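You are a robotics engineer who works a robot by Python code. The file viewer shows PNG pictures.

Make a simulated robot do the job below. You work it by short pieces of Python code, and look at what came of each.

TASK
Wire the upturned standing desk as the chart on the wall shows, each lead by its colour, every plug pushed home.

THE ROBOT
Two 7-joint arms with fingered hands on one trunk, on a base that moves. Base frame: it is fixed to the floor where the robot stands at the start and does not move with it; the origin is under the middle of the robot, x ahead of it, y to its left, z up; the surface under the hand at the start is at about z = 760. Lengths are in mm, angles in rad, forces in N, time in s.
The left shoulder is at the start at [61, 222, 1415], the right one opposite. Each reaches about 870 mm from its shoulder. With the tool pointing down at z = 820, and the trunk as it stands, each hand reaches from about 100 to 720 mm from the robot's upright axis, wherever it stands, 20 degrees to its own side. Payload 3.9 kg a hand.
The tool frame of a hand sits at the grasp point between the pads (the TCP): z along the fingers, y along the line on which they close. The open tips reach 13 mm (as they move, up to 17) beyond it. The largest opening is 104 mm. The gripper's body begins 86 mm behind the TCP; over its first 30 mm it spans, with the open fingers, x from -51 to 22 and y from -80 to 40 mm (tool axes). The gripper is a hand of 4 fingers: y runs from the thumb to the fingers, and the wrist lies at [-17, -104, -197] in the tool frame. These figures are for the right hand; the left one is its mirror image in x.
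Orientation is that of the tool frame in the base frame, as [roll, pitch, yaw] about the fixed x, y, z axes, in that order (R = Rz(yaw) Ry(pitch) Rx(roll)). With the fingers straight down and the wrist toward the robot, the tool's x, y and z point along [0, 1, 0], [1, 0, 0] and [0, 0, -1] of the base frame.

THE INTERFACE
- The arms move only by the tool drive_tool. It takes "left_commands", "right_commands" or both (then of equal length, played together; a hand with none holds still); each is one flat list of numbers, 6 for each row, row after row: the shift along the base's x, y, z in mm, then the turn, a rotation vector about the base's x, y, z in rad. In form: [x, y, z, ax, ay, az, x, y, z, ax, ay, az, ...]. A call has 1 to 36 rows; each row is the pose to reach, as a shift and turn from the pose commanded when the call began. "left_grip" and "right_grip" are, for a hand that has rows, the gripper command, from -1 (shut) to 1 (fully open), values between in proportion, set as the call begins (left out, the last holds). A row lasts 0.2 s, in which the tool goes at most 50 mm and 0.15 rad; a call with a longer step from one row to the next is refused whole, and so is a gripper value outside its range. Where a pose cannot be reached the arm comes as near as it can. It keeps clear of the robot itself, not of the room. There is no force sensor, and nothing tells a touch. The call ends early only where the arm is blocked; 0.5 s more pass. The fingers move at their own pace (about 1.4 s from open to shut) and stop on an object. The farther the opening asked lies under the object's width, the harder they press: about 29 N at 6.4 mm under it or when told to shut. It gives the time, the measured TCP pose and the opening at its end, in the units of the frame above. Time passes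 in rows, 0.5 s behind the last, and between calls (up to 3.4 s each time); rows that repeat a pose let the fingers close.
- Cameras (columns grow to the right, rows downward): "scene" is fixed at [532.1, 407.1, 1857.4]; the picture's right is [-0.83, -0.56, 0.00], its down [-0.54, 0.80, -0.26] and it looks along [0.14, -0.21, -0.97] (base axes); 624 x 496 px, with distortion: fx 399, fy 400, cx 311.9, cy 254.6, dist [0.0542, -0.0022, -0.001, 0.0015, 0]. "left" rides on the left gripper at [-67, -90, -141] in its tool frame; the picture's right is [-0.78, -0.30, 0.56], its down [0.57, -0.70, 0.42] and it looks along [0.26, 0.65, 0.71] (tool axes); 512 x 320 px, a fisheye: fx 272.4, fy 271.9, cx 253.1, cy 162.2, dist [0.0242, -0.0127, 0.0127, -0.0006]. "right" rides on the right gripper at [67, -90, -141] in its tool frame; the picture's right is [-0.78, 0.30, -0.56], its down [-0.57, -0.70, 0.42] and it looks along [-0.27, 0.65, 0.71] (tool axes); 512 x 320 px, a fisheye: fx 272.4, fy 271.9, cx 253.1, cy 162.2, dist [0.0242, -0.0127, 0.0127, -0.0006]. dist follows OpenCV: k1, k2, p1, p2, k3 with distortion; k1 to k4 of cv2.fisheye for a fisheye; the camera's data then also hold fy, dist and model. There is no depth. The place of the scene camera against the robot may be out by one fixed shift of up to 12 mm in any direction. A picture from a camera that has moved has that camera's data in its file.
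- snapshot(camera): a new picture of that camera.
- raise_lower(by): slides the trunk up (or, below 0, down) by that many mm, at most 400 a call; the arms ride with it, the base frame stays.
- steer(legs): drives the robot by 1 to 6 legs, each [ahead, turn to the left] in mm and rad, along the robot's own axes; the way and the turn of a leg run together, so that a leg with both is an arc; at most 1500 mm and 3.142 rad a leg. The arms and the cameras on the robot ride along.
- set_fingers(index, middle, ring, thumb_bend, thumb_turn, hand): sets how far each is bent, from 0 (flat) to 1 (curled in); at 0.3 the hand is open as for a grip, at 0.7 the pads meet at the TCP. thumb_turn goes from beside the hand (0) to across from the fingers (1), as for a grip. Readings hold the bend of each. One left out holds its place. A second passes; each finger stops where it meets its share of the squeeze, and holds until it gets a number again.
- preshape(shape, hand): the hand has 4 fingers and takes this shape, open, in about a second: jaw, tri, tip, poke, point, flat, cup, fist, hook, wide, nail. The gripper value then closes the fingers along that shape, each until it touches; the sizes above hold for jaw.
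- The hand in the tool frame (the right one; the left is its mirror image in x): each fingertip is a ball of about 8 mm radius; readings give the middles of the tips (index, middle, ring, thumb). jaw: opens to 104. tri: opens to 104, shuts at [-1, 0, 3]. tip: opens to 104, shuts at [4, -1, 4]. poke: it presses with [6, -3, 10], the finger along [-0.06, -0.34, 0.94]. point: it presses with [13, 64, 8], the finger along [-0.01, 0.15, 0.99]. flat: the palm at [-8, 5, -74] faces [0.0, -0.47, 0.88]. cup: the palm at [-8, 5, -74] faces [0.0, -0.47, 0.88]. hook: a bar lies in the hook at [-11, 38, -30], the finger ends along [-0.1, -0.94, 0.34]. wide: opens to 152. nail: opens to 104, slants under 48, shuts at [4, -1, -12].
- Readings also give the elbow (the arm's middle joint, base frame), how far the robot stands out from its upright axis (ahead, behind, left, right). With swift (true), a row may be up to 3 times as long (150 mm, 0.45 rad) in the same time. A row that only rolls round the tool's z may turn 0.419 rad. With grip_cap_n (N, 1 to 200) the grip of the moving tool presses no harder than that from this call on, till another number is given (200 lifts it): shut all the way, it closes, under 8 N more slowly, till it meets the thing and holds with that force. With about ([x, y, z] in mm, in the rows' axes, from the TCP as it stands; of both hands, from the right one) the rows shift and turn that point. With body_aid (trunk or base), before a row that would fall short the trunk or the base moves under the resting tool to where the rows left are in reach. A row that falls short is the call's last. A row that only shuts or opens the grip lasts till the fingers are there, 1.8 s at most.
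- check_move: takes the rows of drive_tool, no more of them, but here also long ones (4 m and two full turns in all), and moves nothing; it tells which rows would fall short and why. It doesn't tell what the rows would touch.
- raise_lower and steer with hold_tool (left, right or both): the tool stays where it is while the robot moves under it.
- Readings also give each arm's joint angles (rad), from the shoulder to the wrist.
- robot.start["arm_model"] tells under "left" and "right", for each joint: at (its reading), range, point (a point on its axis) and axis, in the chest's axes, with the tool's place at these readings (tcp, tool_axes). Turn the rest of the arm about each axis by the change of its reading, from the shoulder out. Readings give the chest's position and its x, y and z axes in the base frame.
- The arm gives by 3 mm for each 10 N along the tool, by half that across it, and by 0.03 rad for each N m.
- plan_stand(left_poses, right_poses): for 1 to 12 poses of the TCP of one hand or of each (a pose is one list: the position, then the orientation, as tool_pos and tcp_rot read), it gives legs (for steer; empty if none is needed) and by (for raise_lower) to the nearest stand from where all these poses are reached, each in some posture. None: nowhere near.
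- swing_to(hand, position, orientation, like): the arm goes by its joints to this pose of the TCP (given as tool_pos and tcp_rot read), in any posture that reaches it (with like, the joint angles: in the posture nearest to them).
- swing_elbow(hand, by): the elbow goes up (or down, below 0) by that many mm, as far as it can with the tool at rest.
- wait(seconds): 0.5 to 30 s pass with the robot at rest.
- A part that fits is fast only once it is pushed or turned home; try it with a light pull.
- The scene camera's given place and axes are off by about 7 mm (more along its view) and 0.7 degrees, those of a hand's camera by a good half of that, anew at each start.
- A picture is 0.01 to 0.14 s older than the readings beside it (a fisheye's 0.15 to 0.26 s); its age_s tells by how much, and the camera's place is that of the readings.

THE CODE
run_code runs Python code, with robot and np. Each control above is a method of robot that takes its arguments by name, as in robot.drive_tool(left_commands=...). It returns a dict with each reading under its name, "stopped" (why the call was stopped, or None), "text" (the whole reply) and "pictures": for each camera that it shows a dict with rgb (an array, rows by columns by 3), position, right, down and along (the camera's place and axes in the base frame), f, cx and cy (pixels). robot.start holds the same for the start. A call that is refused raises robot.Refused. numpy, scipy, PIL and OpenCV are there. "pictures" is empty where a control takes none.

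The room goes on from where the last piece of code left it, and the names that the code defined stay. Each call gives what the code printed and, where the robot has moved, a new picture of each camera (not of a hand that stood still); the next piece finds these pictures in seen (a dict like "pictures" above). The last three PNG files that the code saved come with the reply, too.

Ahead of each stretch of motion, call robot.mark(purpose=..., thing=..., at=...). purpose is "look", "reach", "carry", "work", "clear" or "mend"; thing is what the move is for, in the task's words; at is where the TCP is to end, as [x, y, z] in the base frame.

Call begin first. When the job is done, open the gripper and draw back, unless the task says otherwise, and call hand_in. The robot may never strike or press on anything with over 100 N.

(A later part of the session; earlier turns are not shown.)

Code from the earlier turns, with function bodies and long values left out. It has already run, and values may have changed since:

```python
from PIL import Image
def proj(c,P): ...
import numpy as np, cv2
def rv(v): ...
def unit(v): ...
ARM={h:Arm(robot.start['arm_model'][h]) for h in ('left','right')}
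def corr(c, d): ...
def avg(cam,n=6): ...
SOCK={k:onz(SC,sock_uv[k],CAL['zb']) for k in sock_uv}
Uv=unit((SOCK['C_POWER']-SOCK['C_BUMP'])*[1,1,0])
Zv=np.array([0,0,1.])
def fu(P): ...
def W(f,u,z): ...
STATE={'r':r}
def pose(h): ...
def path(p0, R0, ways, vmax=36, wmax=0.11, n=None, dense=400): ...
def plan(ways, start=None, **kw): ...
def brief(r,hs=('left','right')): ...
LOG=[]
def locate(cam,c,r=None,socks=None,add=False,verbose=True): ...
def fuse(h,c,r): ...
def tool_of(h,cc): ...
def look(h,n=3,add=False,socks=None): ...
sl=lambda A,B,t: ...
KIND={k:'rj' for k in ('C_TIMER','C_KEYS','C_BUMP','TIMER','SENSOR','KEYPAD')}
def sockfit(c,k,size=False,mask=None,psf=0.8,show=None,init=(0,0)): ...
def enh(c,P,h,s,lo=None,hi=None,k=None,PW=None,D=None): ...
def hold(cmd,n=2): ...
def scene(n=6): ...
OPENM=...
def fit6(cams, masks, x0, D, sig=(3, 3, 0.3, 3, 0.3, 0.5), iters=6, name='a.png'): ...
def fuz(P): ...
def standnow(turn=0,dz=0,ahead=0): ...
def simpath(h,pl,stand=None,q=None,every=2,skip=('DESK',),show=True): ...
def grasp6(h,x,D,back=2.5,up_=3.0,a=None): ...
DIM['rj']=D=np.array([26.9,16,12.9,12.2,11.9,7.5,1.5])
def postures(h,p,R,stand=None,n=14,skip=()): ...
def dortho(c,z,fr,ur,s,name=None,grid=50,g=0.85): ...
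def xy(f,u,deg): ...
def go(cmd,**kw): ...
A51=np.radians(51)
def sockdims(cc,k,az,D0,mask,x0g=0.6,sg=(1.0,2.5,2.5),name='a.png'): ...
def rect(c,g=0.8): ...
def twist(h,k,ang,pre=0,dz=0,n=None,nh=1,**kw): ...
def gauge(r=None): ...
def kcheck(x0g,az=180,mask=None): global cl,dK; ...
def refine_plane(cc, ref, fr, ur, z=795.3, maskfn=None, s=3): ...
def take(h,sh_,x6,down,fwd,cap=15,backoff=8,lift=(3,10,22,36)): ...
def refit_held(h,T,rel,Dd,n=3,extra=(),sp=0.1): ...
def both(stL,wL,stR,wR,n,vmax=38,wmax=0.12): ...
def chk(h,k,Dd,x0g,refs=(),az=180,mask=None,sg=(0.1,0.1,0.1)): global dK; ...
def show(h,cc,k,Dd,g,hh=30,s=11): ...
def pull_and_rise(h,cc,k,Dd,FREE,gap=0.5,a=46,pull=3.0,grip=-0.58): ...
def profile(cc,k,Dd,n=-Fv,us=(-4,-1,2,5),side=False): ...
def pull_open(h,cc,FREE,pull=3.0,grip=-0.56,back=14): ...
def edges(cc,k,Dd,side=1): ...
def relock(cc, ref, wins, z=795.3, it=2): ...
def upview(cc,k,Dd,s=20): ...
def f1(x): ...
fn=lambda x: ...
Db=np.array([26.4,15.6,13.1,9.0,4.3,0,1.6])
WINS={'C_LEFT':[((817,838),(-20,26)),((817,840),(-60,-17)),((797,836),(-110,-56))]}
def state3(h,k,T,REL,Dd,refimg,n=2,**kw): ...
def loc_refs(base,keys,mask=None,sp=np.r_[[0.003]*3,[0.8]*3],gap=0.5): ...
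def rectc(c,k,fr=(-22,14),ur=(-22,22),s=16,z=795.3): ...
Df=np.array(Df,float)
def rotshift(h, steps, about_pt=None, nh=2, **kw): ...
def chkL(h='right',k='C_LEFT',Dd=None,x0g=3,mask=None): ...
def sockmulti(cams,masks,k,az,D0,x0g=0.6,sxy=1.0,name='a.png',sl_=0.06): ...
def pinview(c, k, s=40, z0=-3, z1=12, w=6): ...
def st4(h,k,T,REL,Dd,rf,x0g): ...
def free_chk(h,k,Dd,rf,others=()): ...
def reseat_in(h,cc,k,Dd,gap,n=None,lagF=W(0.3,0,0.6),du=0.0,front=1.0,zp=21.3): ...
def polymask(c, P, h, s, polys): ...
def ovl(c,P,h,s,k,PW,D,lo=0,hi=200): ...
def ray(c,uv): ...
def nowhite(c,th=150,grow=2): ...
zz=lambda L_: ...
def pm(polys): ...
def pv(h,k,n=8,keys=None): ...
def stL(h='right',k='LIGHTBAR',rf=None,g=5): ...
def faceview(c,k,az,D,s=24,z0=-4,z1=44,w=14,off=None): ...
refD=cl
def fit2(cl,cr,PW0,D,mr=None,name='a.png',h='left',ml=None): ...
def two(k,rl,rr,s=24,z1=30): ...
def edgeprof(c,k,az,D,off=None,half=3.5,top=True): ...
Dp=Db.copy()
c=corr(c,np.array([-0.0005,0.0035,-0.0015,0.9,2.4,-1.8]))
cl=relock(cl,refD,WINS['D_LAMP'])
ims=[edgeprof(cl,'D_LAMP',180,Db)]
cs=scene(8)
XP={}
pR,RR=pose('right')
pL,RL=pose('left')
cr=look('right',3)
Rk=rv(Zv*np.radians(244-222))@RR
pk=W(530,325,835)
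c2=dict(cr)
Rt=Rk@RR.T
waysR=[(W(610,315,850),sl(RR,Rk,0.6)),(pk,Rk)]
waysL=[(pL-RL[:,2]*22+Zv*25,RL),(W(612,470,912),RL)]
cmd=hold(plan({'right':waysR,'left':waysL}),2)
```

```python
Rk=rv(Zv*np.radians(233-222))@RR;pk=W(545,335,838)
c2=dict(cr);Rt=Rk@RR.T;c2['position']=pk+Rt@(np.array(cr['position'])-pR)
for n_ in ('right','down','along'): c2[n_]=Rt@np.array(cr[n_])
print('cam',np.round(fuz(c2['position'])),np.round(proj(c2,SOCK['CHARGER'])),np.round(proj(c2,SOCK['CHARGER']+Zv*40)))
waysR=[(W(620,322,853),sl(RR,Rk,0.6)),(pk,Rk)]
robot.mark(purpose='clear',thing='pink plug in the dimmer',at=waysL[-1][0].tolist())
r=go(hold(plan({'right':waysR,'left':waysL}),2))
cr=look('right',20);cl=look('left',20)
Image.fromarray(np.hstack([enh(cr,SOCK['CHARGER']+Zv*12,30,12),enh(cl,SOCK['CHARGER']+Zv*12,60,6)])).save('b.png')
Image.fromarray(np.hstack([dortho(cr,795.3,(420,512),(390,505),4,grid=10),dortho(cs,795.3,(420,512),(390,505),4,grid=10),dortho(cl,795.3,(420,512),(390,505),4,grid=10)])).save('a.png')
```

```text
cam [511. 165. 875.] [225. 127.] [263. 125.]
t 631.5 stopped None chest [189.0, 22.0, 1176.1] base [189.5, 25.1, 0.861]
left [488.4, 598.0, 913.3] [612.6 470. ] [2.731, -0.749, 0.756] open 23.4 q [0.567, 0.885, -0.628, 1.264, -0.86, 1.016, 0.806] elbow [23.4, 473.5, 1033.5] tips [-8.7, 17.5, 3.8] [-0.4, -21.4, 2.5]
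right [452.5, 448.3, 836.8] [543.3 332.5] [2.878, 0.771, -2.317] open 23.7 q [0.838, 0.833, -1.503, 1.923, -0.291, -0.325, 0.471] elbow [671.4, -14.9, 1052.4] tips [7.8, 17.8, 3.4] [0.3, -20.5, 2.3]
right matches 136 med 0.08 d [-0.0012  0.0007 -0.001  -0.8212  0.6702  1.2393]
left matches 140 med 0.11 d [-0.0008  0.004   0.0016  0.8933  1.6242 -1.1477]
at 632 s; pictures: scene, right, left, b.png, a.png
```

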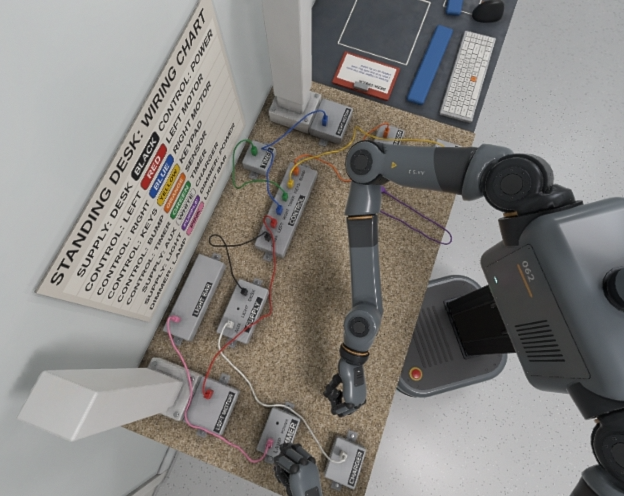

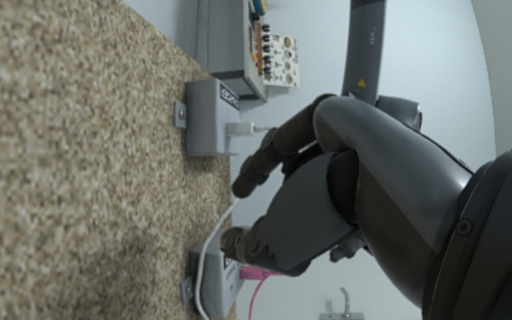

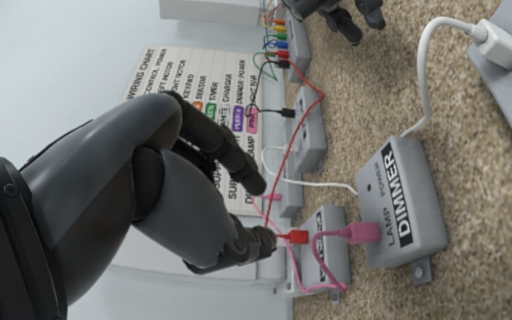

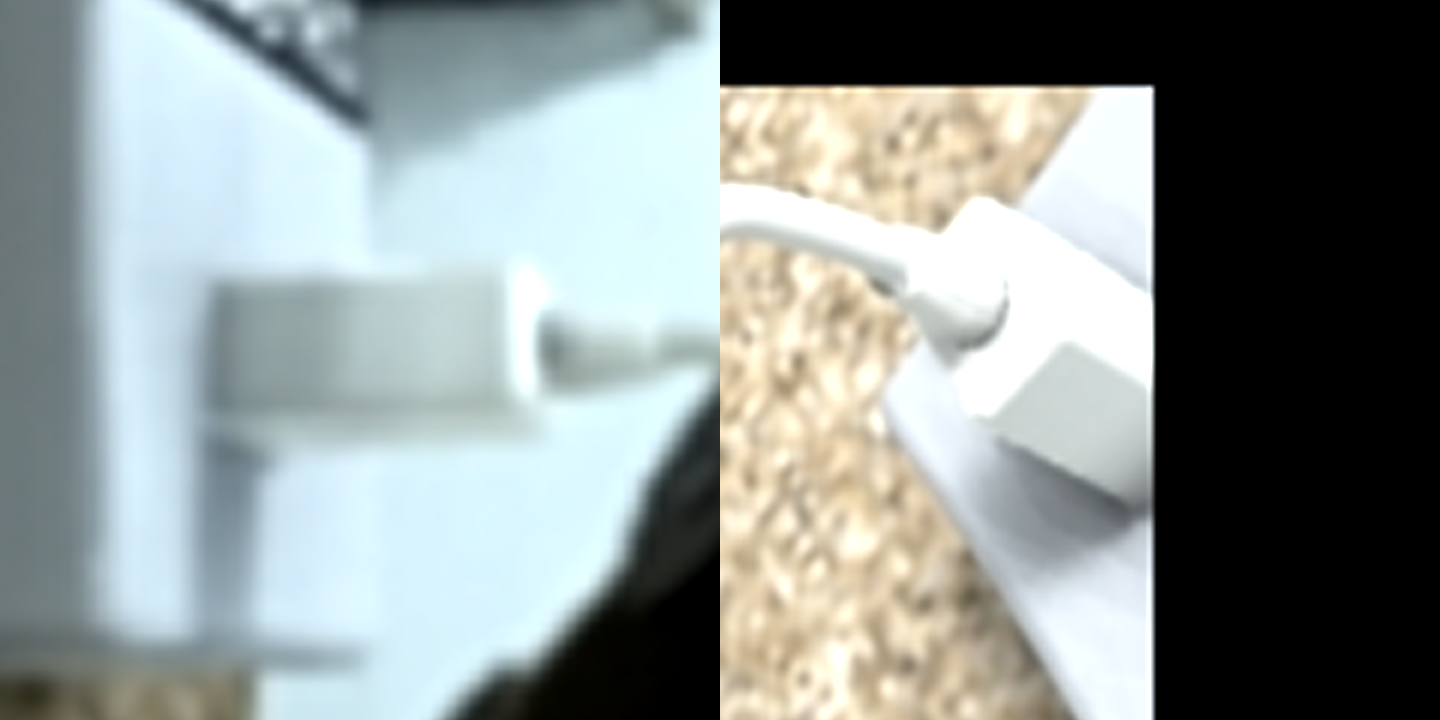

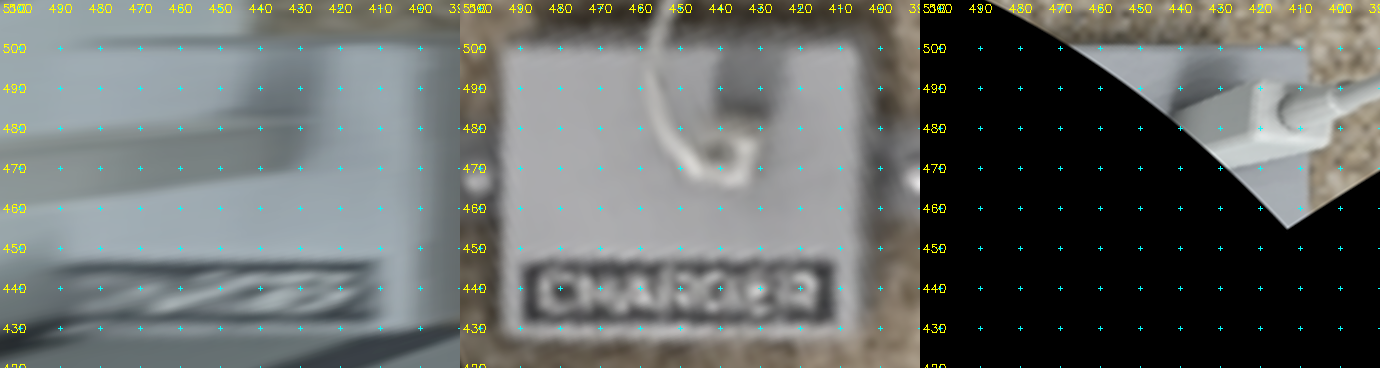

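```python
WINS['CHARGER']=[((429,450),(405,445)),((429,450),(440,480))]
cr2=relock(cr,cs,WINS['CHARGER'])
for c_ in (cr,cr2):
    im,raw,zz_,ll=faceview(c_,'CHARGER',270,Db,s=18,off=7.8,z1=34,z0=-6)
    pr=raw[:,np.abs(ll)<3.5].mean(1)
    print([(float(z_),np.round(pr[np.abs(zz_-z_).argmin()]).tolist()) for z_ in (-3,-2,-1,-0.5,0,0.5,1,1.5,2,3,4,23,24,25,26,27,28,29,30,31)])
    x=sockdims(c_,'CHARGER',180,Db,None,x0g=0.5,sg=(0.1,0.1,0.1))
Image.fromarray(im).save('b.png')
```

```text
  win 0.05 0.58 0.73
  win -0.25 1.15 0.81
[(-3.0, [132.0, 144.0, 151.0]), (-2.0, [128.0, 139.0, 147.0]), (-1.0, [119.0, 130.0, 137.0]), (-0.5, [112.0, 123.0, 129.0]), (0.0, [107.0, 117.0, 122.0]), (0.5, [99.0, 109.0, 113.0]), (1.0, [94.0, 104.0, 107.0]), (1.5, [91.0, 100.0, 102.0]), (2.0, [91.0, 99.0, 102.0]), (3.0, [96.0, 104.0, 105.0]), (4.0, [101.0, 109.0, 110.0]), (23.0, [130.0, 140.0, 139.0]), (24.0, [129.0, 139.0, 139.0]), (25.0, [127.0, 138.0, 138.0]), (26.0, [134.0, 144.0, 144.0]), (27.0, [154.0, 165.0, 165.0]), (28.0, [169.0, 180.0, 181.0]), (29.0, [142.0, 153.0, 154.0]), (30.0, [116.0, 126.0, 127.0]), (31.0, [116.0, 126.0, 126.0])]
gap -0.07 rest [ 0.002 -0.026 -0.024 -0.005  0.059] dims [26.4 15.6 13.1] sd [0.35 0.16 0.2  0.01 0.02 0.04 0.1  0.1  0.1 ] rms 10.1
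[(-3.0, [131.0, 143.0, 150.0]), (-2.0, [125.0, 137.0, 144.0]), (-1.0, [115.0, 126.0, 132.0]), (-0.5, [109.0, 119.0, 125.0]), (0.0, [103.0, 112.0, 117.0]), (0.5, [96.0, 106.0, 110.0]), (1.0, [92.0, 101.0, 104.0]), (1.5, [91.0, 99.0, 101.0]), (2.0, [92.0, 100.0, 102.0]), (3.0, [97.0, 106.0, 107.0]), (4.0, [101.0, 110.0, 111.0]), (23.0, [130.0, 140.0, 139.0]), (24.0, [129.0, 139.0, 138.0]), (25.0, [128.0, 139.0, 138.0]), (26.0, [137.0, 148.0, 148.0]), (27.0, [158.0, 169.0, 170.0]), (28.0, [167.0, 178.0, 179.0]), (29.0, [132.0, 143.0, 144.0]), (30.0, [114.0, 124.0, 124.0]), (31.0, [118.0, 128.0, 128.0])]
gap -0.35 rest [-0.028 -0.014 -0.022 -0.003  0.054] dims [26.4 15.6 13.1] sd [0.35 0.16 0.2  0.01 0.02 0.04 0.1  0.1  0.1 ] rms 10.1
at 632 s; pictures: a.png, b.png
```

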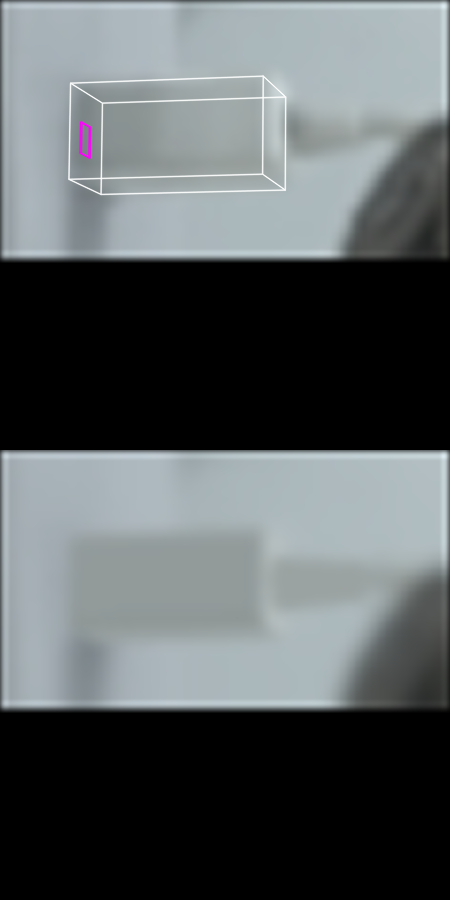

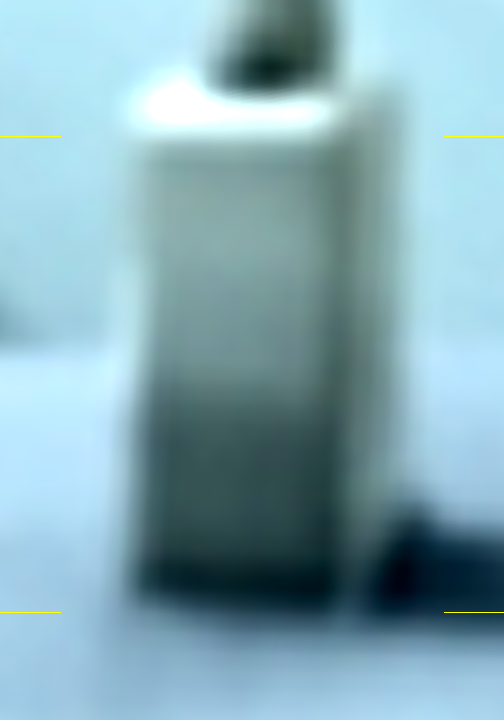

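```python
pL,RL=pose('left');pR,RR=pose('right')
q=np.array(STATE['r']['left_joint angles'])
for turn in (-0.15,-0.3,-0.45,-0.63):
    cp,cR=standnow(turn);q,e=ARM['left'].ik(cR.T@(pL-cp),cR.T@RL,q,it=30,null=0.02);print(turn,np.round(q,2),round(e,1),np.round(fuz(cp+cR@ARM['left'].fk(q,True)[2][3])))
qL1=q
def ride(p,R,turn):
    b=np.r_[STATE['r']['robot x, y, heading'][:2],0];Q=rv(Zv*turn);return b+Q@(p-b),Q@R
for turn in (-0.63,):
  for dz in (0,60):
    st=standnow(turn,dz);p1,R1=ride(pR,RR,turn);p1=p1+Zv*dz
    pg,Rg,Tg=grasp6('right',XP['P1'],Db,back=5.5,up_=2.7,a=A51);ph=pg+Zv*17
    Rn=grasp6('right',np.r_[xy(623,-200,95),0,0,0],Db,back=5.5,up_=2.7,a=np.radians(85))[1]
    ways=[(W(665,-90,880),Rn),(ph+Zv*35,sl(Rn,Rg,0.88)),(ph,Rg),(pg-Zv*3,Rg)]
    print(turn,dz,np.round(fuz(p1)));simpath('right',path(p1,R1,ways),stand=st,every=3)
```

```text
-0.15 [ 0.33  1.06 -0.47  1.4  -0.77  0.97  0.78] 0.0 [ 130.  468. 1043.]
-0.3 [ 0.02  1.19 -0.26  1.51 -0.65  0.92  0.72] 0.0 [ 129.  474. 1063.]
-0.45 [-0.36  1.25  0.02  1.59 -0.53  0.9   0.63] 0.0 [ 132.  472. 1086.]
-0.63 [-0.74  1.13  0.35  1.63 -0.51  0.94  0.58] 0.0 [ 140.  456. 1096.]
-0.63 0 [683.  57. 837.]
0 [683.  53. 839.] [ 0.81  0.83 -1.48  1.94 -0.28 -0.37  0.48] e 0 elb [ 467. -413. 1046.] {}
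3 [683.  28. 854.] [ 0.72  0.85 -1.39  2.05 -0.23 -0.59  0.61] e 0 elb [ 447. -423. 1034.] {}
6 [681.   3. 865.] [ 0.63  0.85 -1.3   2.14 -0.18 -0.82  0.75] e 0 elb [ 431. -426. 1020.] {}
9 [679. -21. 872.] [ 0.56  0.82 -1.21  2.21 -0.12 -1.05  0.9 ] e 0 elb [ 418. -423. 1005.] {}
12 [675. -45. 877.] [ 0.5   0.77 -1.11  2.25 -0.04 -1.27  1.04] e 0 elb [ 408. -416.  990.] {}
15 [670. -69. 879.] [ 0.44  0.71 -1.    2.26  0.04 -1.47  1.19] e 0 elb [ 399. -405.  974.] {}
18 [664. -93. 880.] [ 0.38  0.65 -0.9   2.27  0.1  -1.64  1.35] e 0 elb [ 388. -395.  960.] {}
21 [ 655. -120.  877.] [ 0.25  0.63 -0.89  2.3  -0.12 -1.7   1.58] e 0 elb [ 351. -392.  942.] {}
24 [ 641. -149.  869.] [ 0.08  0.55 -0.86  2.3  -0.36 -1.74  1.77] e 0 elb [ 303. -376.  920.] {}
27 [ 627. -175.  856.] [-0.09  0.41 -0.81  2.25 -0.6  -1.74  1.93] e 0 elb [ 252. -341.  902.] {}
30 [ 616. -193.  839.] [-0.23  0.22 -0.75  2.16 -0.81 -1.7   2.11] e 0 elb [ 209. -288.  893.] {}
33 [ 613. -199.  816.] [-0.31  0.01 -0.68  2.01 -0.98 -1.67  2.34] e 0 elb [ 191. -228.  893.] {}
36 [ 613. -199.  765.] [-0.35 -0.09 -0.62  1.83 -1.04 -1.57  2.56] e 0 elb [ 186. -200.  898.] {}
-0.63 60 [683.  57. 897.]
0 [683.  53. 897.] [ 0.81  0.83 -1.48  1.94 -0.29 -0.36  0.48] e 0 elb [ 466. -412. 1104.] {}
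3 [683.  28. 896.] [ 0.67  0.83 -1.38  2.01 -0.28 -0.56  0.61] e 0 elb [ 439. -419. 1081.] {}
6 [681.   3. 894.] [ 0.55  0.8  -1.29  2.06 -0.25 -0.76  0.75] e 0 elb [ 416. -420. 1060.] {}
9 [679. -21. 892.] [ 0.46  0.76 -1.2   2.1  -0.21 -0.96  0.89] e 0 elb [ 397. -415. 1042.] {}
12 [675. -45. 888.] [ 0.38  0.71 -1.11  2.13 -0.16 -1.16  1.02] e 0 elb [ 381. -406. 1025.] {}
15 [670. -69. 884.] [ 0.32  0.65 -1.01  2.14 -0.09 -1.34  1.15] e 0 elb [ 367. -394. 1009.] {}
18 [664. -93. 879.] [ 0.25  0.58 -0.91  2.14 -0.05 -1.49  1.3 ] e 0 elb [ 351. -381.  995.] {}
21 [ 655. -120.  874.] [ 0.1   0.54 -0.88  2.15 -0.27 -1.52  1.54] e 0 elb [ 307. -374.  980.] {}
24 [ 641. -149.  866.] [-0.06  0.47 -0.84  2.14 -0.49 -1.54  1.76] e 0 elb [ 260. -356.  967.] {}
27 [ 627. -175.  854.] [-0.2   0.35 -0.78  2.09 -0.69 -1.53  1.98] e 0 elb [ 217. -324.  959.] {}
30 [ 616. -193.  838.] [-0.31  0.19 -0.72  2.   -0.85 -1.53  2.21] e 0 elb [ 187. -279.  956.] {}
33 [ 613. -199.  816.] [-0.35  0.01 -0.65  1.86 -0.98 -1.53  2.47] e 0 elb [ 181. -228.  956.] {}
36 [ 613. -199.  765.] [-0.34 -0.08 -0.58  1.66 -1.03 -1.46  2.7 ] e 0 elb [ 188. -202.  957.] {}
at 632 s; pictures: none, as the robot has not moved
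```

```python
robot.mark(purpose='reach',thing='plug of the purple lead',at=pg.tolist())
r=robot.steer(legs=[[0,-0.68]],hold_tool='left');STATE['r']=r;LOG.append(r);brief(r)
pR,RR=pose('right')
pg,Rg,Tg=grasp6('right',XP['P1'],Db,back=5.5,up_=2.7,a=A51);ph=pg+Zv*17
print(robot.check_move(**plan({'right':[(W(665,-90,880),Rn),(ph+Zv*35,sl(Rn,Rg,0.88)),(ph,Rg),(pg-Zv*3,Rg)]},wmax=0.135))['text'][:400])
```

```text
t 637.9 stopped None chest [189.8, 22.8, 1173.9] base [188.3, 20.9, 0.193]
left [480.7, 602.1, 911.6] [606.  475.8] [2.735, -0.75, 0.766] open 23.4 q [-0.798, 1.045, 0.436, 1.627, -0.567, 0.976, 0.599] elbow [29.9, 465.2, 1088.1] tips [-8.7, 17.5, 3.8] [-0.4, -21.4, 2.5]
right [659.7, 194.9, 836.9] [686.8  38.4] [2.88, 0.766, -2.986] open 23.7 q [0.836, 0.833, -1.501, 1.929, -0.281, -0.332, 0.464] elbow [538.6, -305.2, 1050.7] tips [7.8, 17.8, 3.4] [0.3, -20.5, 2.3]
right hand would fall short: row 27, 28, 29, 30 (row 27: joint 3, 7 at its end (1 is at the shoulder); short by 3.0 mm and 2.339 rad; another posture of the arm reaches the last pose; with body_aid the robot looks for a place from which the rows are in reach)
right fingertips at the last pose, as now bent (base frame): [[650.0, -74.0, 764.0], [605.0, -54.0, 795.0], [585.0, -49.0, 790.0], [644.0, -
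at 638 s; pictures: scene, right, left
```

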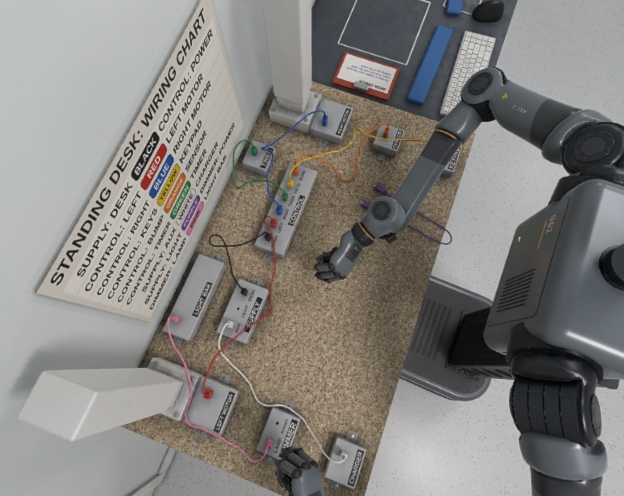

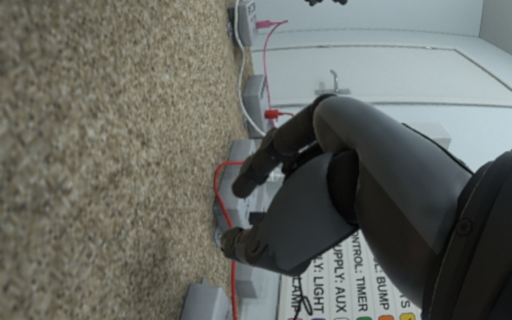

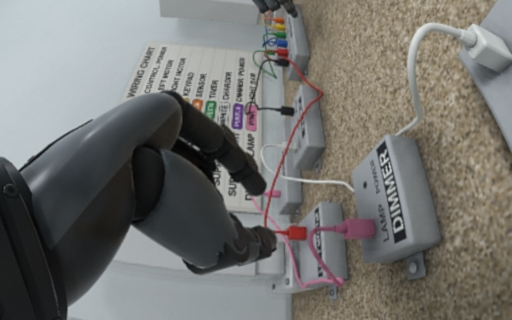

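```python
def Rpick(az,a=A51): return grasp6('right',np.r_[xy(623,-200,az),0,0,0],Db,back=5.5,up_=2.7,a=a)[1]
end=[(ph+Zv*22,Rg),(pg-Zv*3,Rg)]
V={}
V['a']=[(W(690,-60,850),Rpick(130,np.radians(100))),(W(690,-160,830),Rpick(60,np.radians(70)))]+end
V['b']=[(W(660,-60,835),Rpick(140,np.radians(110))),(W(640,-170,815),Rpick(70,np.radians(85))),(W(625,-200,810),Rpick(15,np.radians(70)))]+end
V['c']=[(W(660,-60,835),Rpick(140,np.radians(90))),(W(640,-170,815),Rpick(80,np.radians(55)))]+end
V['d']=[(W(700,-100,850),Rpick(150,np.radians(130))),(W(700,-220,850),Rpick(80,np.radians(110))),(W(660,-230,830),Rpick(15,np.radians(80)))]+end
V['e']=[(W(620,-40,820),Rpick(150,np.radians(110))),(W(600,-130,805),Rpick(70,np.radians(75)))]+end
for k_,w_ in V.items():
    cmd=plan({'right':w_},wmax=0.14);n=len(cmd['right_commands'])//6
    print(k_,n,robot.check_move(**cmd)['text'].split('\n')[0][:200] if n<=36 else 'long')
```

```text
a 30 right hand would fall short: row 26, 27, 28, 29, 30 (row 26: joint 3, 7 at its end (1 is at the shoulder); short by 4.0 mm and 2.269 rad; another posture of the arm reaches the last pose; with body_ai
b 30 right hand would fall short: row 25, 26, 27, 28, 29, 30 (row 25: joint 3, 5, 7 at its end (1 is at the shoulder); short by 3.0 mm and 2.217 rad; another posture of the arm reaches the last pose; with 
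c 31 right hand would fall short: row 27, 28, 29, 30, 31 (row 27: joint 3, 5, 7 at its end (1 is at the shoulder); short by 3.0 mm and 2.217 rad; another posture of the arm reaches the last pose; with body
d 31 every row is in reach
e 30 right hand would fall short: row 26, 27, 28, 29, 30 (row 26: joint 3, 5, 7 at its end (1 is at the shoulder); short by 3.0 mm and 2.199 rad; another posture of the arm reaches the last pose; with body
at 638 s; pictures: scene
```

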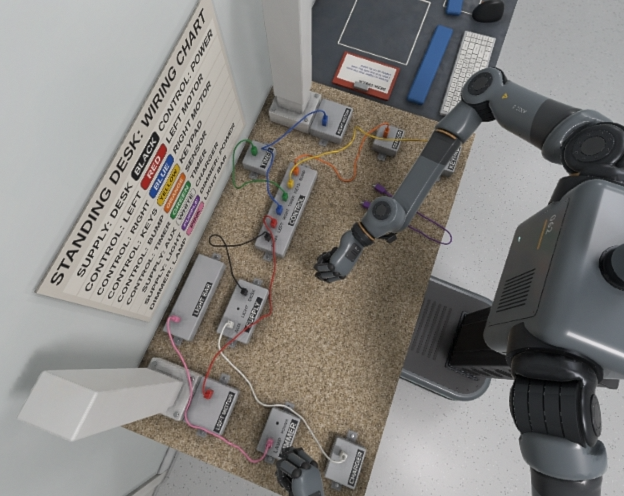

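```python
cr=look('right',3)
def camat(c,p0,R0,p,R):
    c2=dict(c);Rt=R@R0.T;c2['position']=p+Rt@(np.array(c['position'])-p0)
    for n_ in ('right','down','along'): c2[n_]=Rt@np.array(c[n_])
    return c2
pRc,RRc=tool_of('right',cr);print(np.round(fuz(pRc-pR),1))
w1=(W(745,-105,880),Rpick(156,np.radians(137)));w2=(W(720,-255,875),Rpick(88,np.radians(122)));w3=(W(660,-232,835),Rpick(15,np.radians(80)))
for w_ in (w1,w2,(ph,Rg)):
    c2=camat(cr,pRc,RRc,*w_);print('cam',np.round(fuz(c2['position'])),{k:(np.round(proj(c2,SOCK[k])).tolist(),round(proj(c2,SOCK[k]+Zv*30)[0])) for k in ('C_POWER','C_LEFT','C_RIGHT','C_TIMER','C_KEYS','C_BUMP','TIMER','RMOTOR','SENSOR','KEYPAD') if 0<proj(c2,SOCK[k])[1]<320})
w_=[w1,w2,w3]+end;cmd=plan({'right':w_},wmax=0.14);print(len(cmd['right_commands'])//6,robot.check_move(**cmd)['text'].split('\n')[0][:200])
simpath('right',path(pR,RR,w_,wmax=0.14),every=3);
```

```text
right matches 144 med 0.11 d [-0.0019  0.0015 -0.0014 -1.0313  1.598  -0.0987]
[ 0.4 -2.1 -1.3]
cam [ 570. -109.  916.] {'C_POWER': ([196.0, 120.0], 220), 'C_LEFT': ([193.0, 155.0], 218), 'C_RIGHT': ([190.0, 192.0], 216), 'C_TIMER': ([188.0, 230.0], 214), 'C_KEYS': ([187.0, 268.0], 213), 'C_BUMP': ([187.0, 304.0], 212), 'TIMER': ([221.0, 290.0], 240)}
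cam [ 650. -109.  951.] {'C_TIMER': ([107.0, 5.0], 132), 'C_KEYS': ([136.0, 41.0], 161), 'C_BUMP': ([162.0, 74.0], 188), 'TIMER': ([201.0, 21.0], 220), 'RMOTOR': ([241.0, 184.0], 262)}
cam [ 595. -123.  946.] {'C_TIMER': ([-28.0, 275.0], -56), 'C_KEYS': ([-13.0, 232.0], -38), 'C_BUMP': ([3.0, 192.0], -18), 'TIMER': ([-46.0, 179.0], -63), 'RMOTOR': ([83.0, 71.0], 73), 'SENSOR': ([221.0, 39.0], 217), 'KEYPAD': ([369.0, 43.0], 373)}
32 every row is in reach
0 [694.  25. 842.] [ 0.82  0.85 -1.48  1.96 -0.27 -0.38  0.47] e 0 elb [ 452. -427. 1050.] {}
3 [736. -60. 872.] [ 0.75  0.97 -1.37  2.06 -0.26 -0.68  0.57] e 0 elb [ 430. -453. 1059.] {}
6 [ 742. -130.  880.] [ 0.66  0.97 -1.28  2.12 -0.26 -1.04  0.69] e 0 elb [ 413. -458. 1046.] {}
9 [ 731. -197.  879.] [ 0.57  0.95 -1.17  2.15 -0.2  -1.35  0.83] e 0 elb [ 397. -459. 1031.] {}
12 [ 722. -245.  877.] [ 0.53  0.87 -1.05  2.09 -0.11 -1.65  0.96] e 0 elb [ 397. -444. 1011.] {}
15 [ 719. -255.  873.] [ 0.52  0.71 -0.94  1.98 -0.08 -1.88  1.14] e 0 elb [ 407. -408.  984.] {}
18 [ 707. -251.  865.] [ 0.43  0.55 -0.82  1.92 -0.18 -1.98  1.39] e 11 elb [ 392. -374.  951.] {}
21 [ 687. -243.  852.] [ 0.26  0.25 -0.61  1.87 -0.47 -1.98  1.52] e 25 elb [ 350. -303.  905.] {}
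24 [ 664. -234.  837.] [ 0.1  -0.04 -0.45  1.85 -0.72 -1.97  1.69] e 0 elb [ 307. -223.  889.] {}
27 [ 628. -211.  824.] [-0.18 -0.14 -0.57  1.94 -0.95 -1.78  2.09] e 0 elb [ 228. -190.  890.] {}
30 [ 613. -199.  779.] [-0.34 -0.12 -0.64  1.85 -1.06 -1.58  2.51] e 0 elb [ 184. -189.  897.] {}
31 [ 613. -199.  765.] [-0.34 -0.12 -0.63  1.81 -1.06 -1.55  2.54] e 0 elb [ 183. -190.  897.] {}
at 638 s; pictures: scene
```

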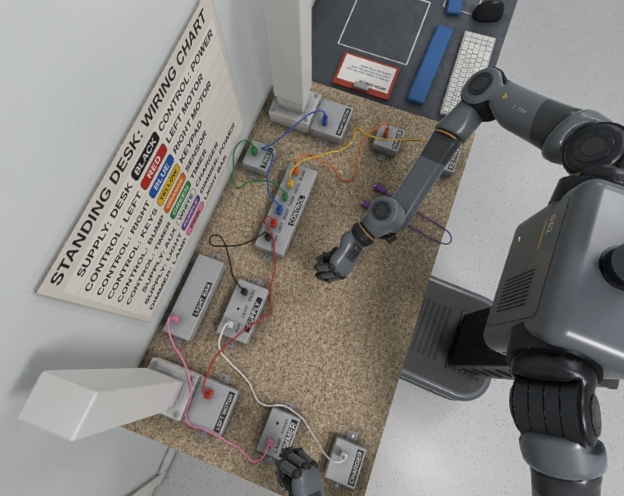

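```python
w1=(W(750,-105,880),Rpick(155,np.radians(137)));w2=(W(738,-245,885),Rpick(112,np.radians(135)));w2b=(W(708,-245,865),Rpick(66,np.radians(108)));w3=(W(660,-230,833),Rpick(15,np.radians(80)))
c2=camat(cr,pRc,RRc,*w2);print('cam',np.round(fuz(c2['position'])),{k:(np.round(proj(c2,SOCK[k])).tolist(),round(proj(c2,SOCK[k]+Zv*30)[0])) for k in ('C_TIMER','C_KEYS','C_BUMP','TIMER','RMOTOR','SENSOR','KEYPAD') if 0<proj(c2,SOCK[k])[1]<320})
w_=[w1,w2,w2b,w3]+end;cmd=plan({'right':w_},wmax=0.14);t_=robot.check_move(**cmd)['text'].split('\n')[0][:200];print(len(cmd['right_commands'])//6,t_)
if 'every' in t_:
    r=go(hold(plan({'right':[w1]}),1))
    cK=look('right',24)
    Image.fromarray(np.rot90(enh(cK,SOCK['C_RIGHT']-Uv*25+Zv*10,125,5)).copy()).save('b.png')
```

```text
cam [ 610. -127.  927.] {'C_TIMER': ([155.0, 28.0], 183), 'C_KEYS': ([164.0, 70.0], 192), 'C_BUMP': ([174.0, 110.0], 201), 'TIMER': ([214.0, 86.0], 234), 'RMOTOR': ([207.0, 247.0], 229)}
32 every row is in reach
t 639.8 stopped None chest [188.6, 21.7, 1172.2] base [188.2, 20.8, 0.193]
right [752.7, 66.1, 878.2] [ 747.8 -108.3] [2.884, 0.787, 2.616] open 23.7 q [0.712, 0.965, -1.314, 2.079, -0.26, -0.916, 0.637] elbow [512.7, -347.5, 1051.2] tips [7.8, 17.8, 3.4] [0.3, -20.5, 2.3]
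right matches 164 med 0.1 d [ 0.0035  0.0014 -0.0008 -1.9947 -1.5711  0.7426]
at 640 s; pictures: scene, right, b.png
```

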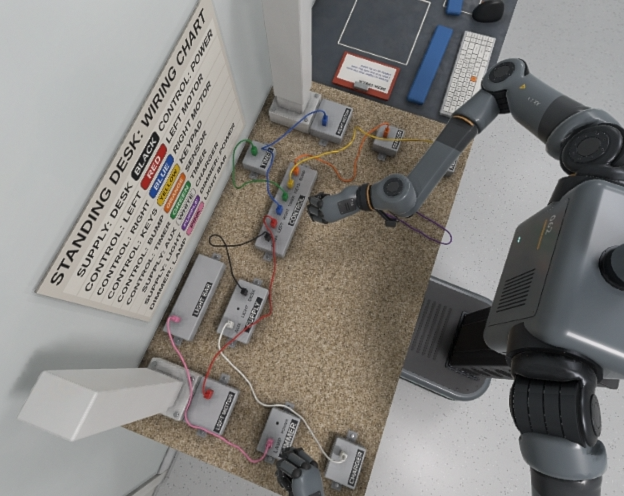

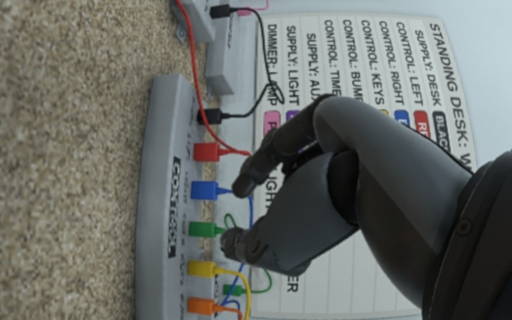

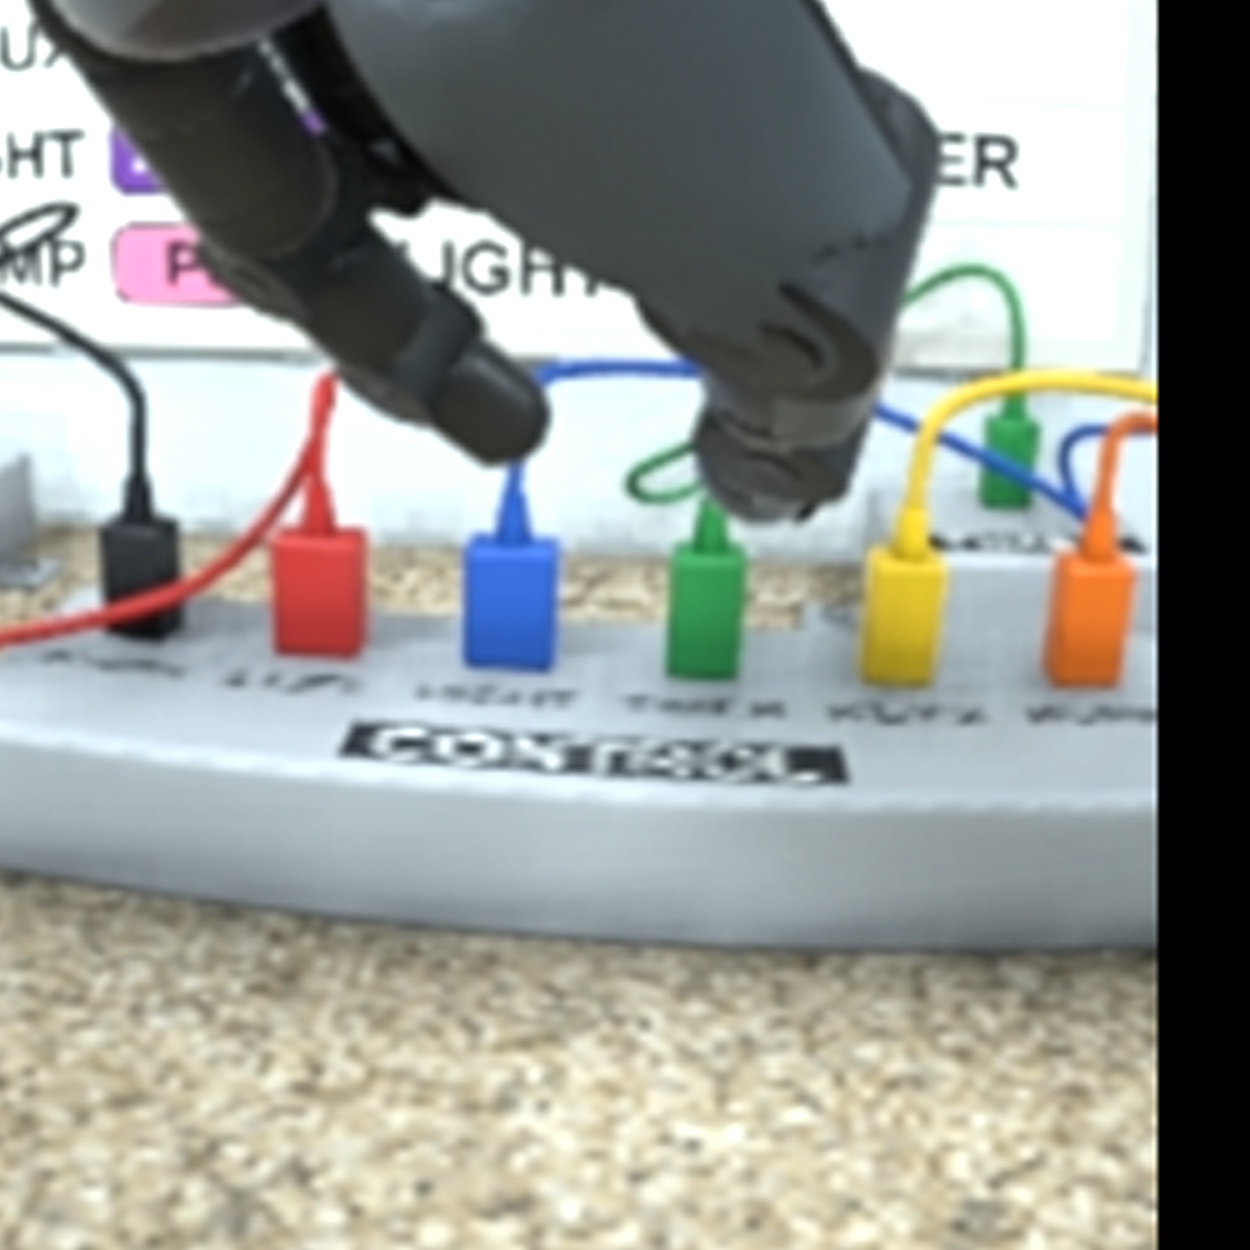

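```python
def edge2(c,k,az,D,off=None,half=3.0):
    im,raw,zz_,ll=faceview(c,k,az,D,s=12,off=off,z1=36,z0=-6,w=13)
    pr=raw[:,np.abs(ll)<half].mean(1);bg=pr[np.abs(zz_+3.2)<0.6].mean(0);fg=pr[np.abs(zz_-4)<0.6].mean(0)
    d=fg-bg;d2=d-unit(bg)*(d@unit(bg));d2=d2 if np.linalg.norm(d2)>12 else d
    t=(pr-bg)@d2/(d@d2);i=np.where((zz_<4)&(t<0.5))[0][0]
    e=np.array(c['position'])-SOCK[k];el=e[2]/np.hypot(*e[:2])
    return im,round(float(zz_[i]),2),round(float(el),2)
wins=[((797,820),(-120,-55)),((797,820),(-160,-95)),((822,838),(-60,-15)),((822,838),(-140,-100)),((822,838),(-215,-150))]
Image.fromarray(np.vstack([dortho(cs,795.3,(785,880),(-240,40),4,grid=10),dortho(cK,795.3,(785,880),(-240,40),4,grid=10)])).save('a.png')
cK2=relock(cK,cs,wins)
ims=[]
for k in ('C_POWER','C_LEFT','C_RIGHT','C_TIMER','C_KEYS','C_BUMP'):
    Dd={'rj':D,'flat':Df,'round':Db}[KIND[k]]
    im,e_,el=edge2(cK2,k,180,Dd);ims.append(im);print(k,'edge',e_,'elev',el,end=' ')
    x=sockdims(cK2,k,180,Dd,OPENM['right'],x0g=0.4,sg=(0.1,0.1,0.1),name=None)
Image.fromarray(np.hstack(ims)).save('b.png')
```

```text
win -0.72 -0.15 0.85
  win -0.48 0.05 0.87
  win -0.18 0.15 0.59
  win 0.15 0.15 0.69
  win -0.15 -0.42 0.74
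C_POWER edge 1.25 elev 0.4 gap 0.64 rest [ 0.136 -0.192  0.002 -0.024  0.008] dims [26.3 15.6 13.1] sd [0.18 0.18 0.14 0.02 0.01 0.06 0.09 0.09 0.1 ] rms 13.9
C_LEFT edge 1.17 elev 0.42 gap 0.57 rest [ 0.105 -0.108 -0.004 -0.007 -0.095] dims [26.8 19.4 12.9] sd [0.17 0.19 0.11 0.02 0.01 0.02 0.09 0.09 0.1 ] rms 9.6
C_RIGHT edge 1.17 elev 0.43 gap 0.41 rest [ 0.192 -0.179  0.008 -0.007  0.002] dims [26.8 19.3 12.8] sd [0.13 0.18 0.08 0.01 0.   0.01 0.08 0.09 0.1 ] rms 7.5
C_TIMER edge 1.17 elev 0.43 gap 0.44 rest [ 0.136  0.156 -0.007 -0.004  0.044] dims [26.8 15.9 12.9] sd [0.15 0.19 0.11 0.02 0.   0.02 0.09 0.07 0.1 ] rms 6.3
C_KEYS edge 1.25 elev 0.42 gap 0.78 rest [ 0.031  0.114  0.018 -0.002  0.125] dims [26.8 16.  12.9] sd [0.18 0.19 0.1  0.02 0.01 0.02 0.09 0.09 0.1 ] rms 10.8
C_BUMP edge 1.0 elev 0.4 gap 0.61 rest [0.098 0.011 0.016 0.008 0.096] dims [26.8 16.  12.9] sd [0.16 0.17 0.1  0.01 0.01 0.02 0.09 0.09 0.1 ] rms 9.3
at 640 s; pictures: a.png, b.png
```

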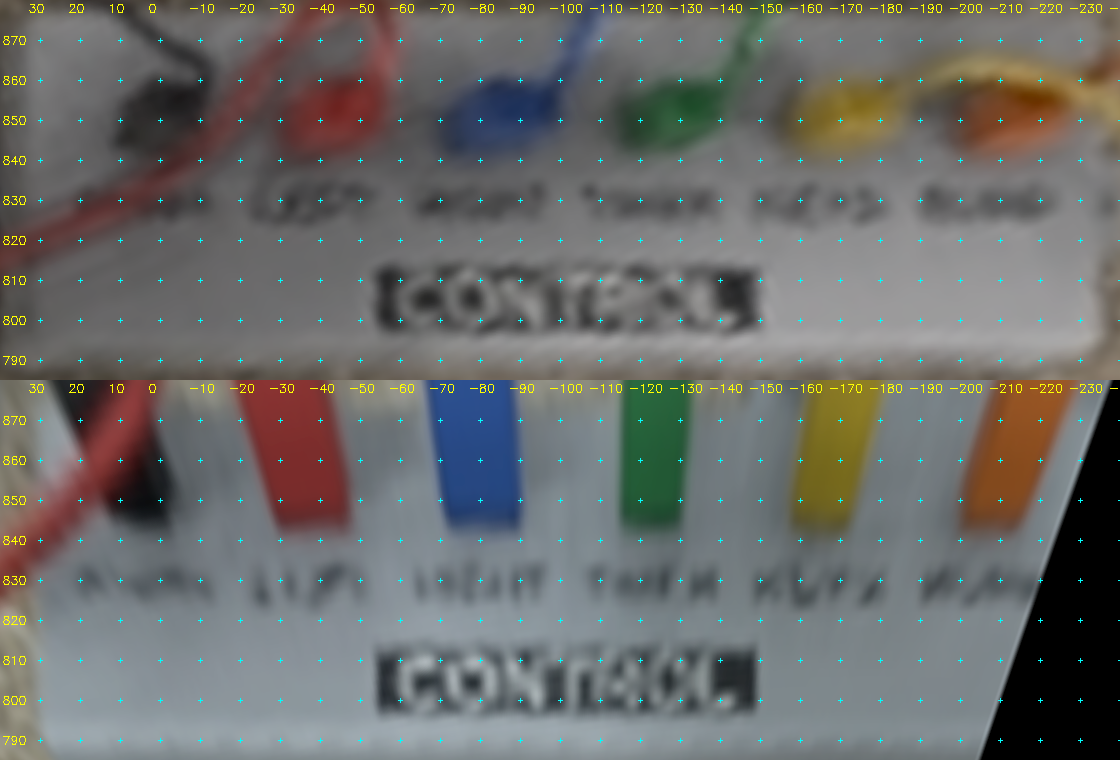

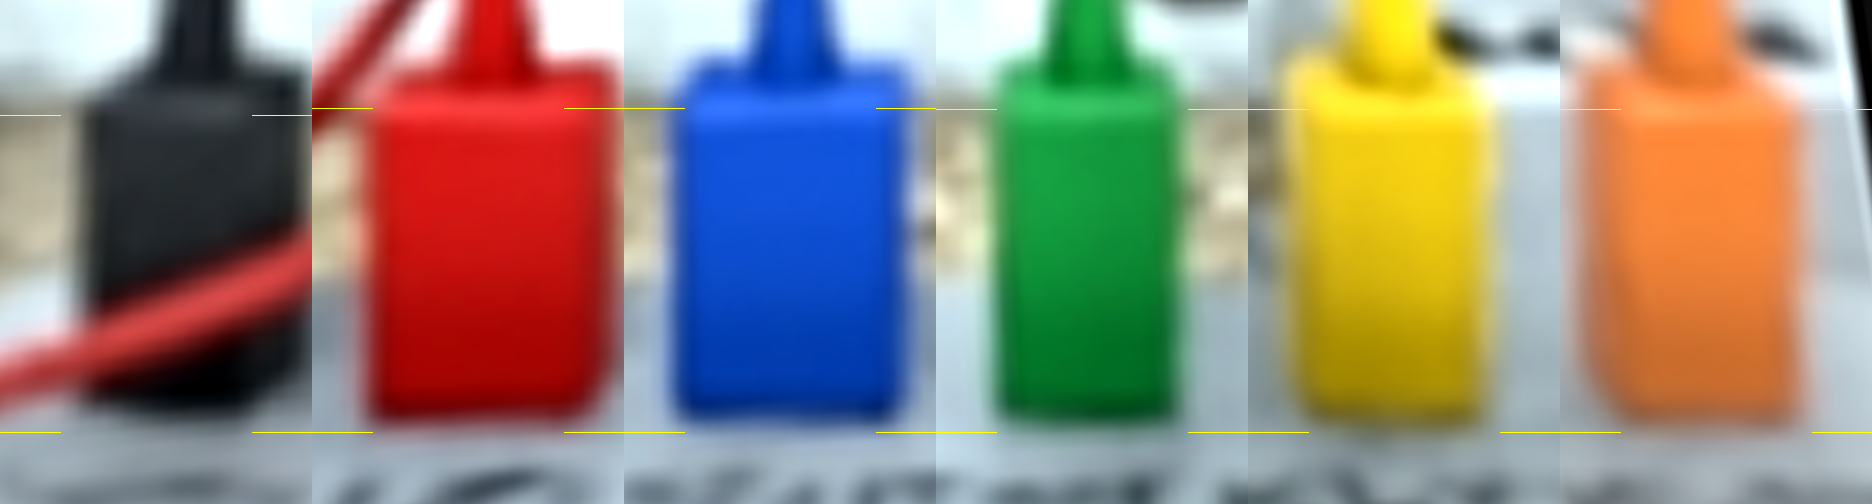

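```python
im,e_,el=edge2(cK2,'TIMER',180,D);print('TIMER',e_,el);sockdims(cK2,'TIMER',180,D,OPENM['right'],x0g=0.4,sg=(0.1,0.1,0.1),name=None)
t_=robot.check_move(**plan({'right':[w2,w2b,w3]+end},wmax=0.14))['text'].split('\n')[0][:200];print(t_)
if 'every' in t_:
    r=go(hold(plan({'right':[w2]}),1))
    cM=look('right',24)
    Image.fromarray(np.hstack([np.rot90(enh(cM,SOCK[k]+Zv*10,40,9)) for k in ('TIMER','RMOTOR')]).copy()).save('b.png')
    Image.fromarray(np.vstack([np.hstack([dortho(c_,795.3,(920,1015),(-275,-165),4,grid=10),dortho(c_,795.3,(755,850),(-470,-345),4,grid=10)]) for c_ in (cs,cM)])).save('a.png')
```

```text
TIMER 1.08 0.28
gap -0.45 rest [ 0.038 -0.129  0.004 -0.028  0.149] dims [26.9 16.  12.9] sd [0.27 0.2  0.16 0.02 0.01 0.05 0.1  0.1  0.1 ] rms 11.6
every row is in reach
t 642.1 stopped None chest [188.6, 21.6, 1171.9] base [188.3, 20.8, 0.193]
right [774.9, -66.8, 886.0] [ 738.9 -242.8] [2.892, 0.754, 1.859] open 23.7 q [0.614, 0.916, -1.159, 2.066, -0.183, -1.562, 0.848] elbow [503.4, -345.8, 1029.7] tips [7.8, 17.8, 3.4] [0.3, -20.5, 2.3]
right matches 152 med 0.13 d [ 0.001  -0.0008 -0.0056 -1.248  -0.8328  0.7332]
at 642 s; pictures: scene, right, b.png, a.png
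```

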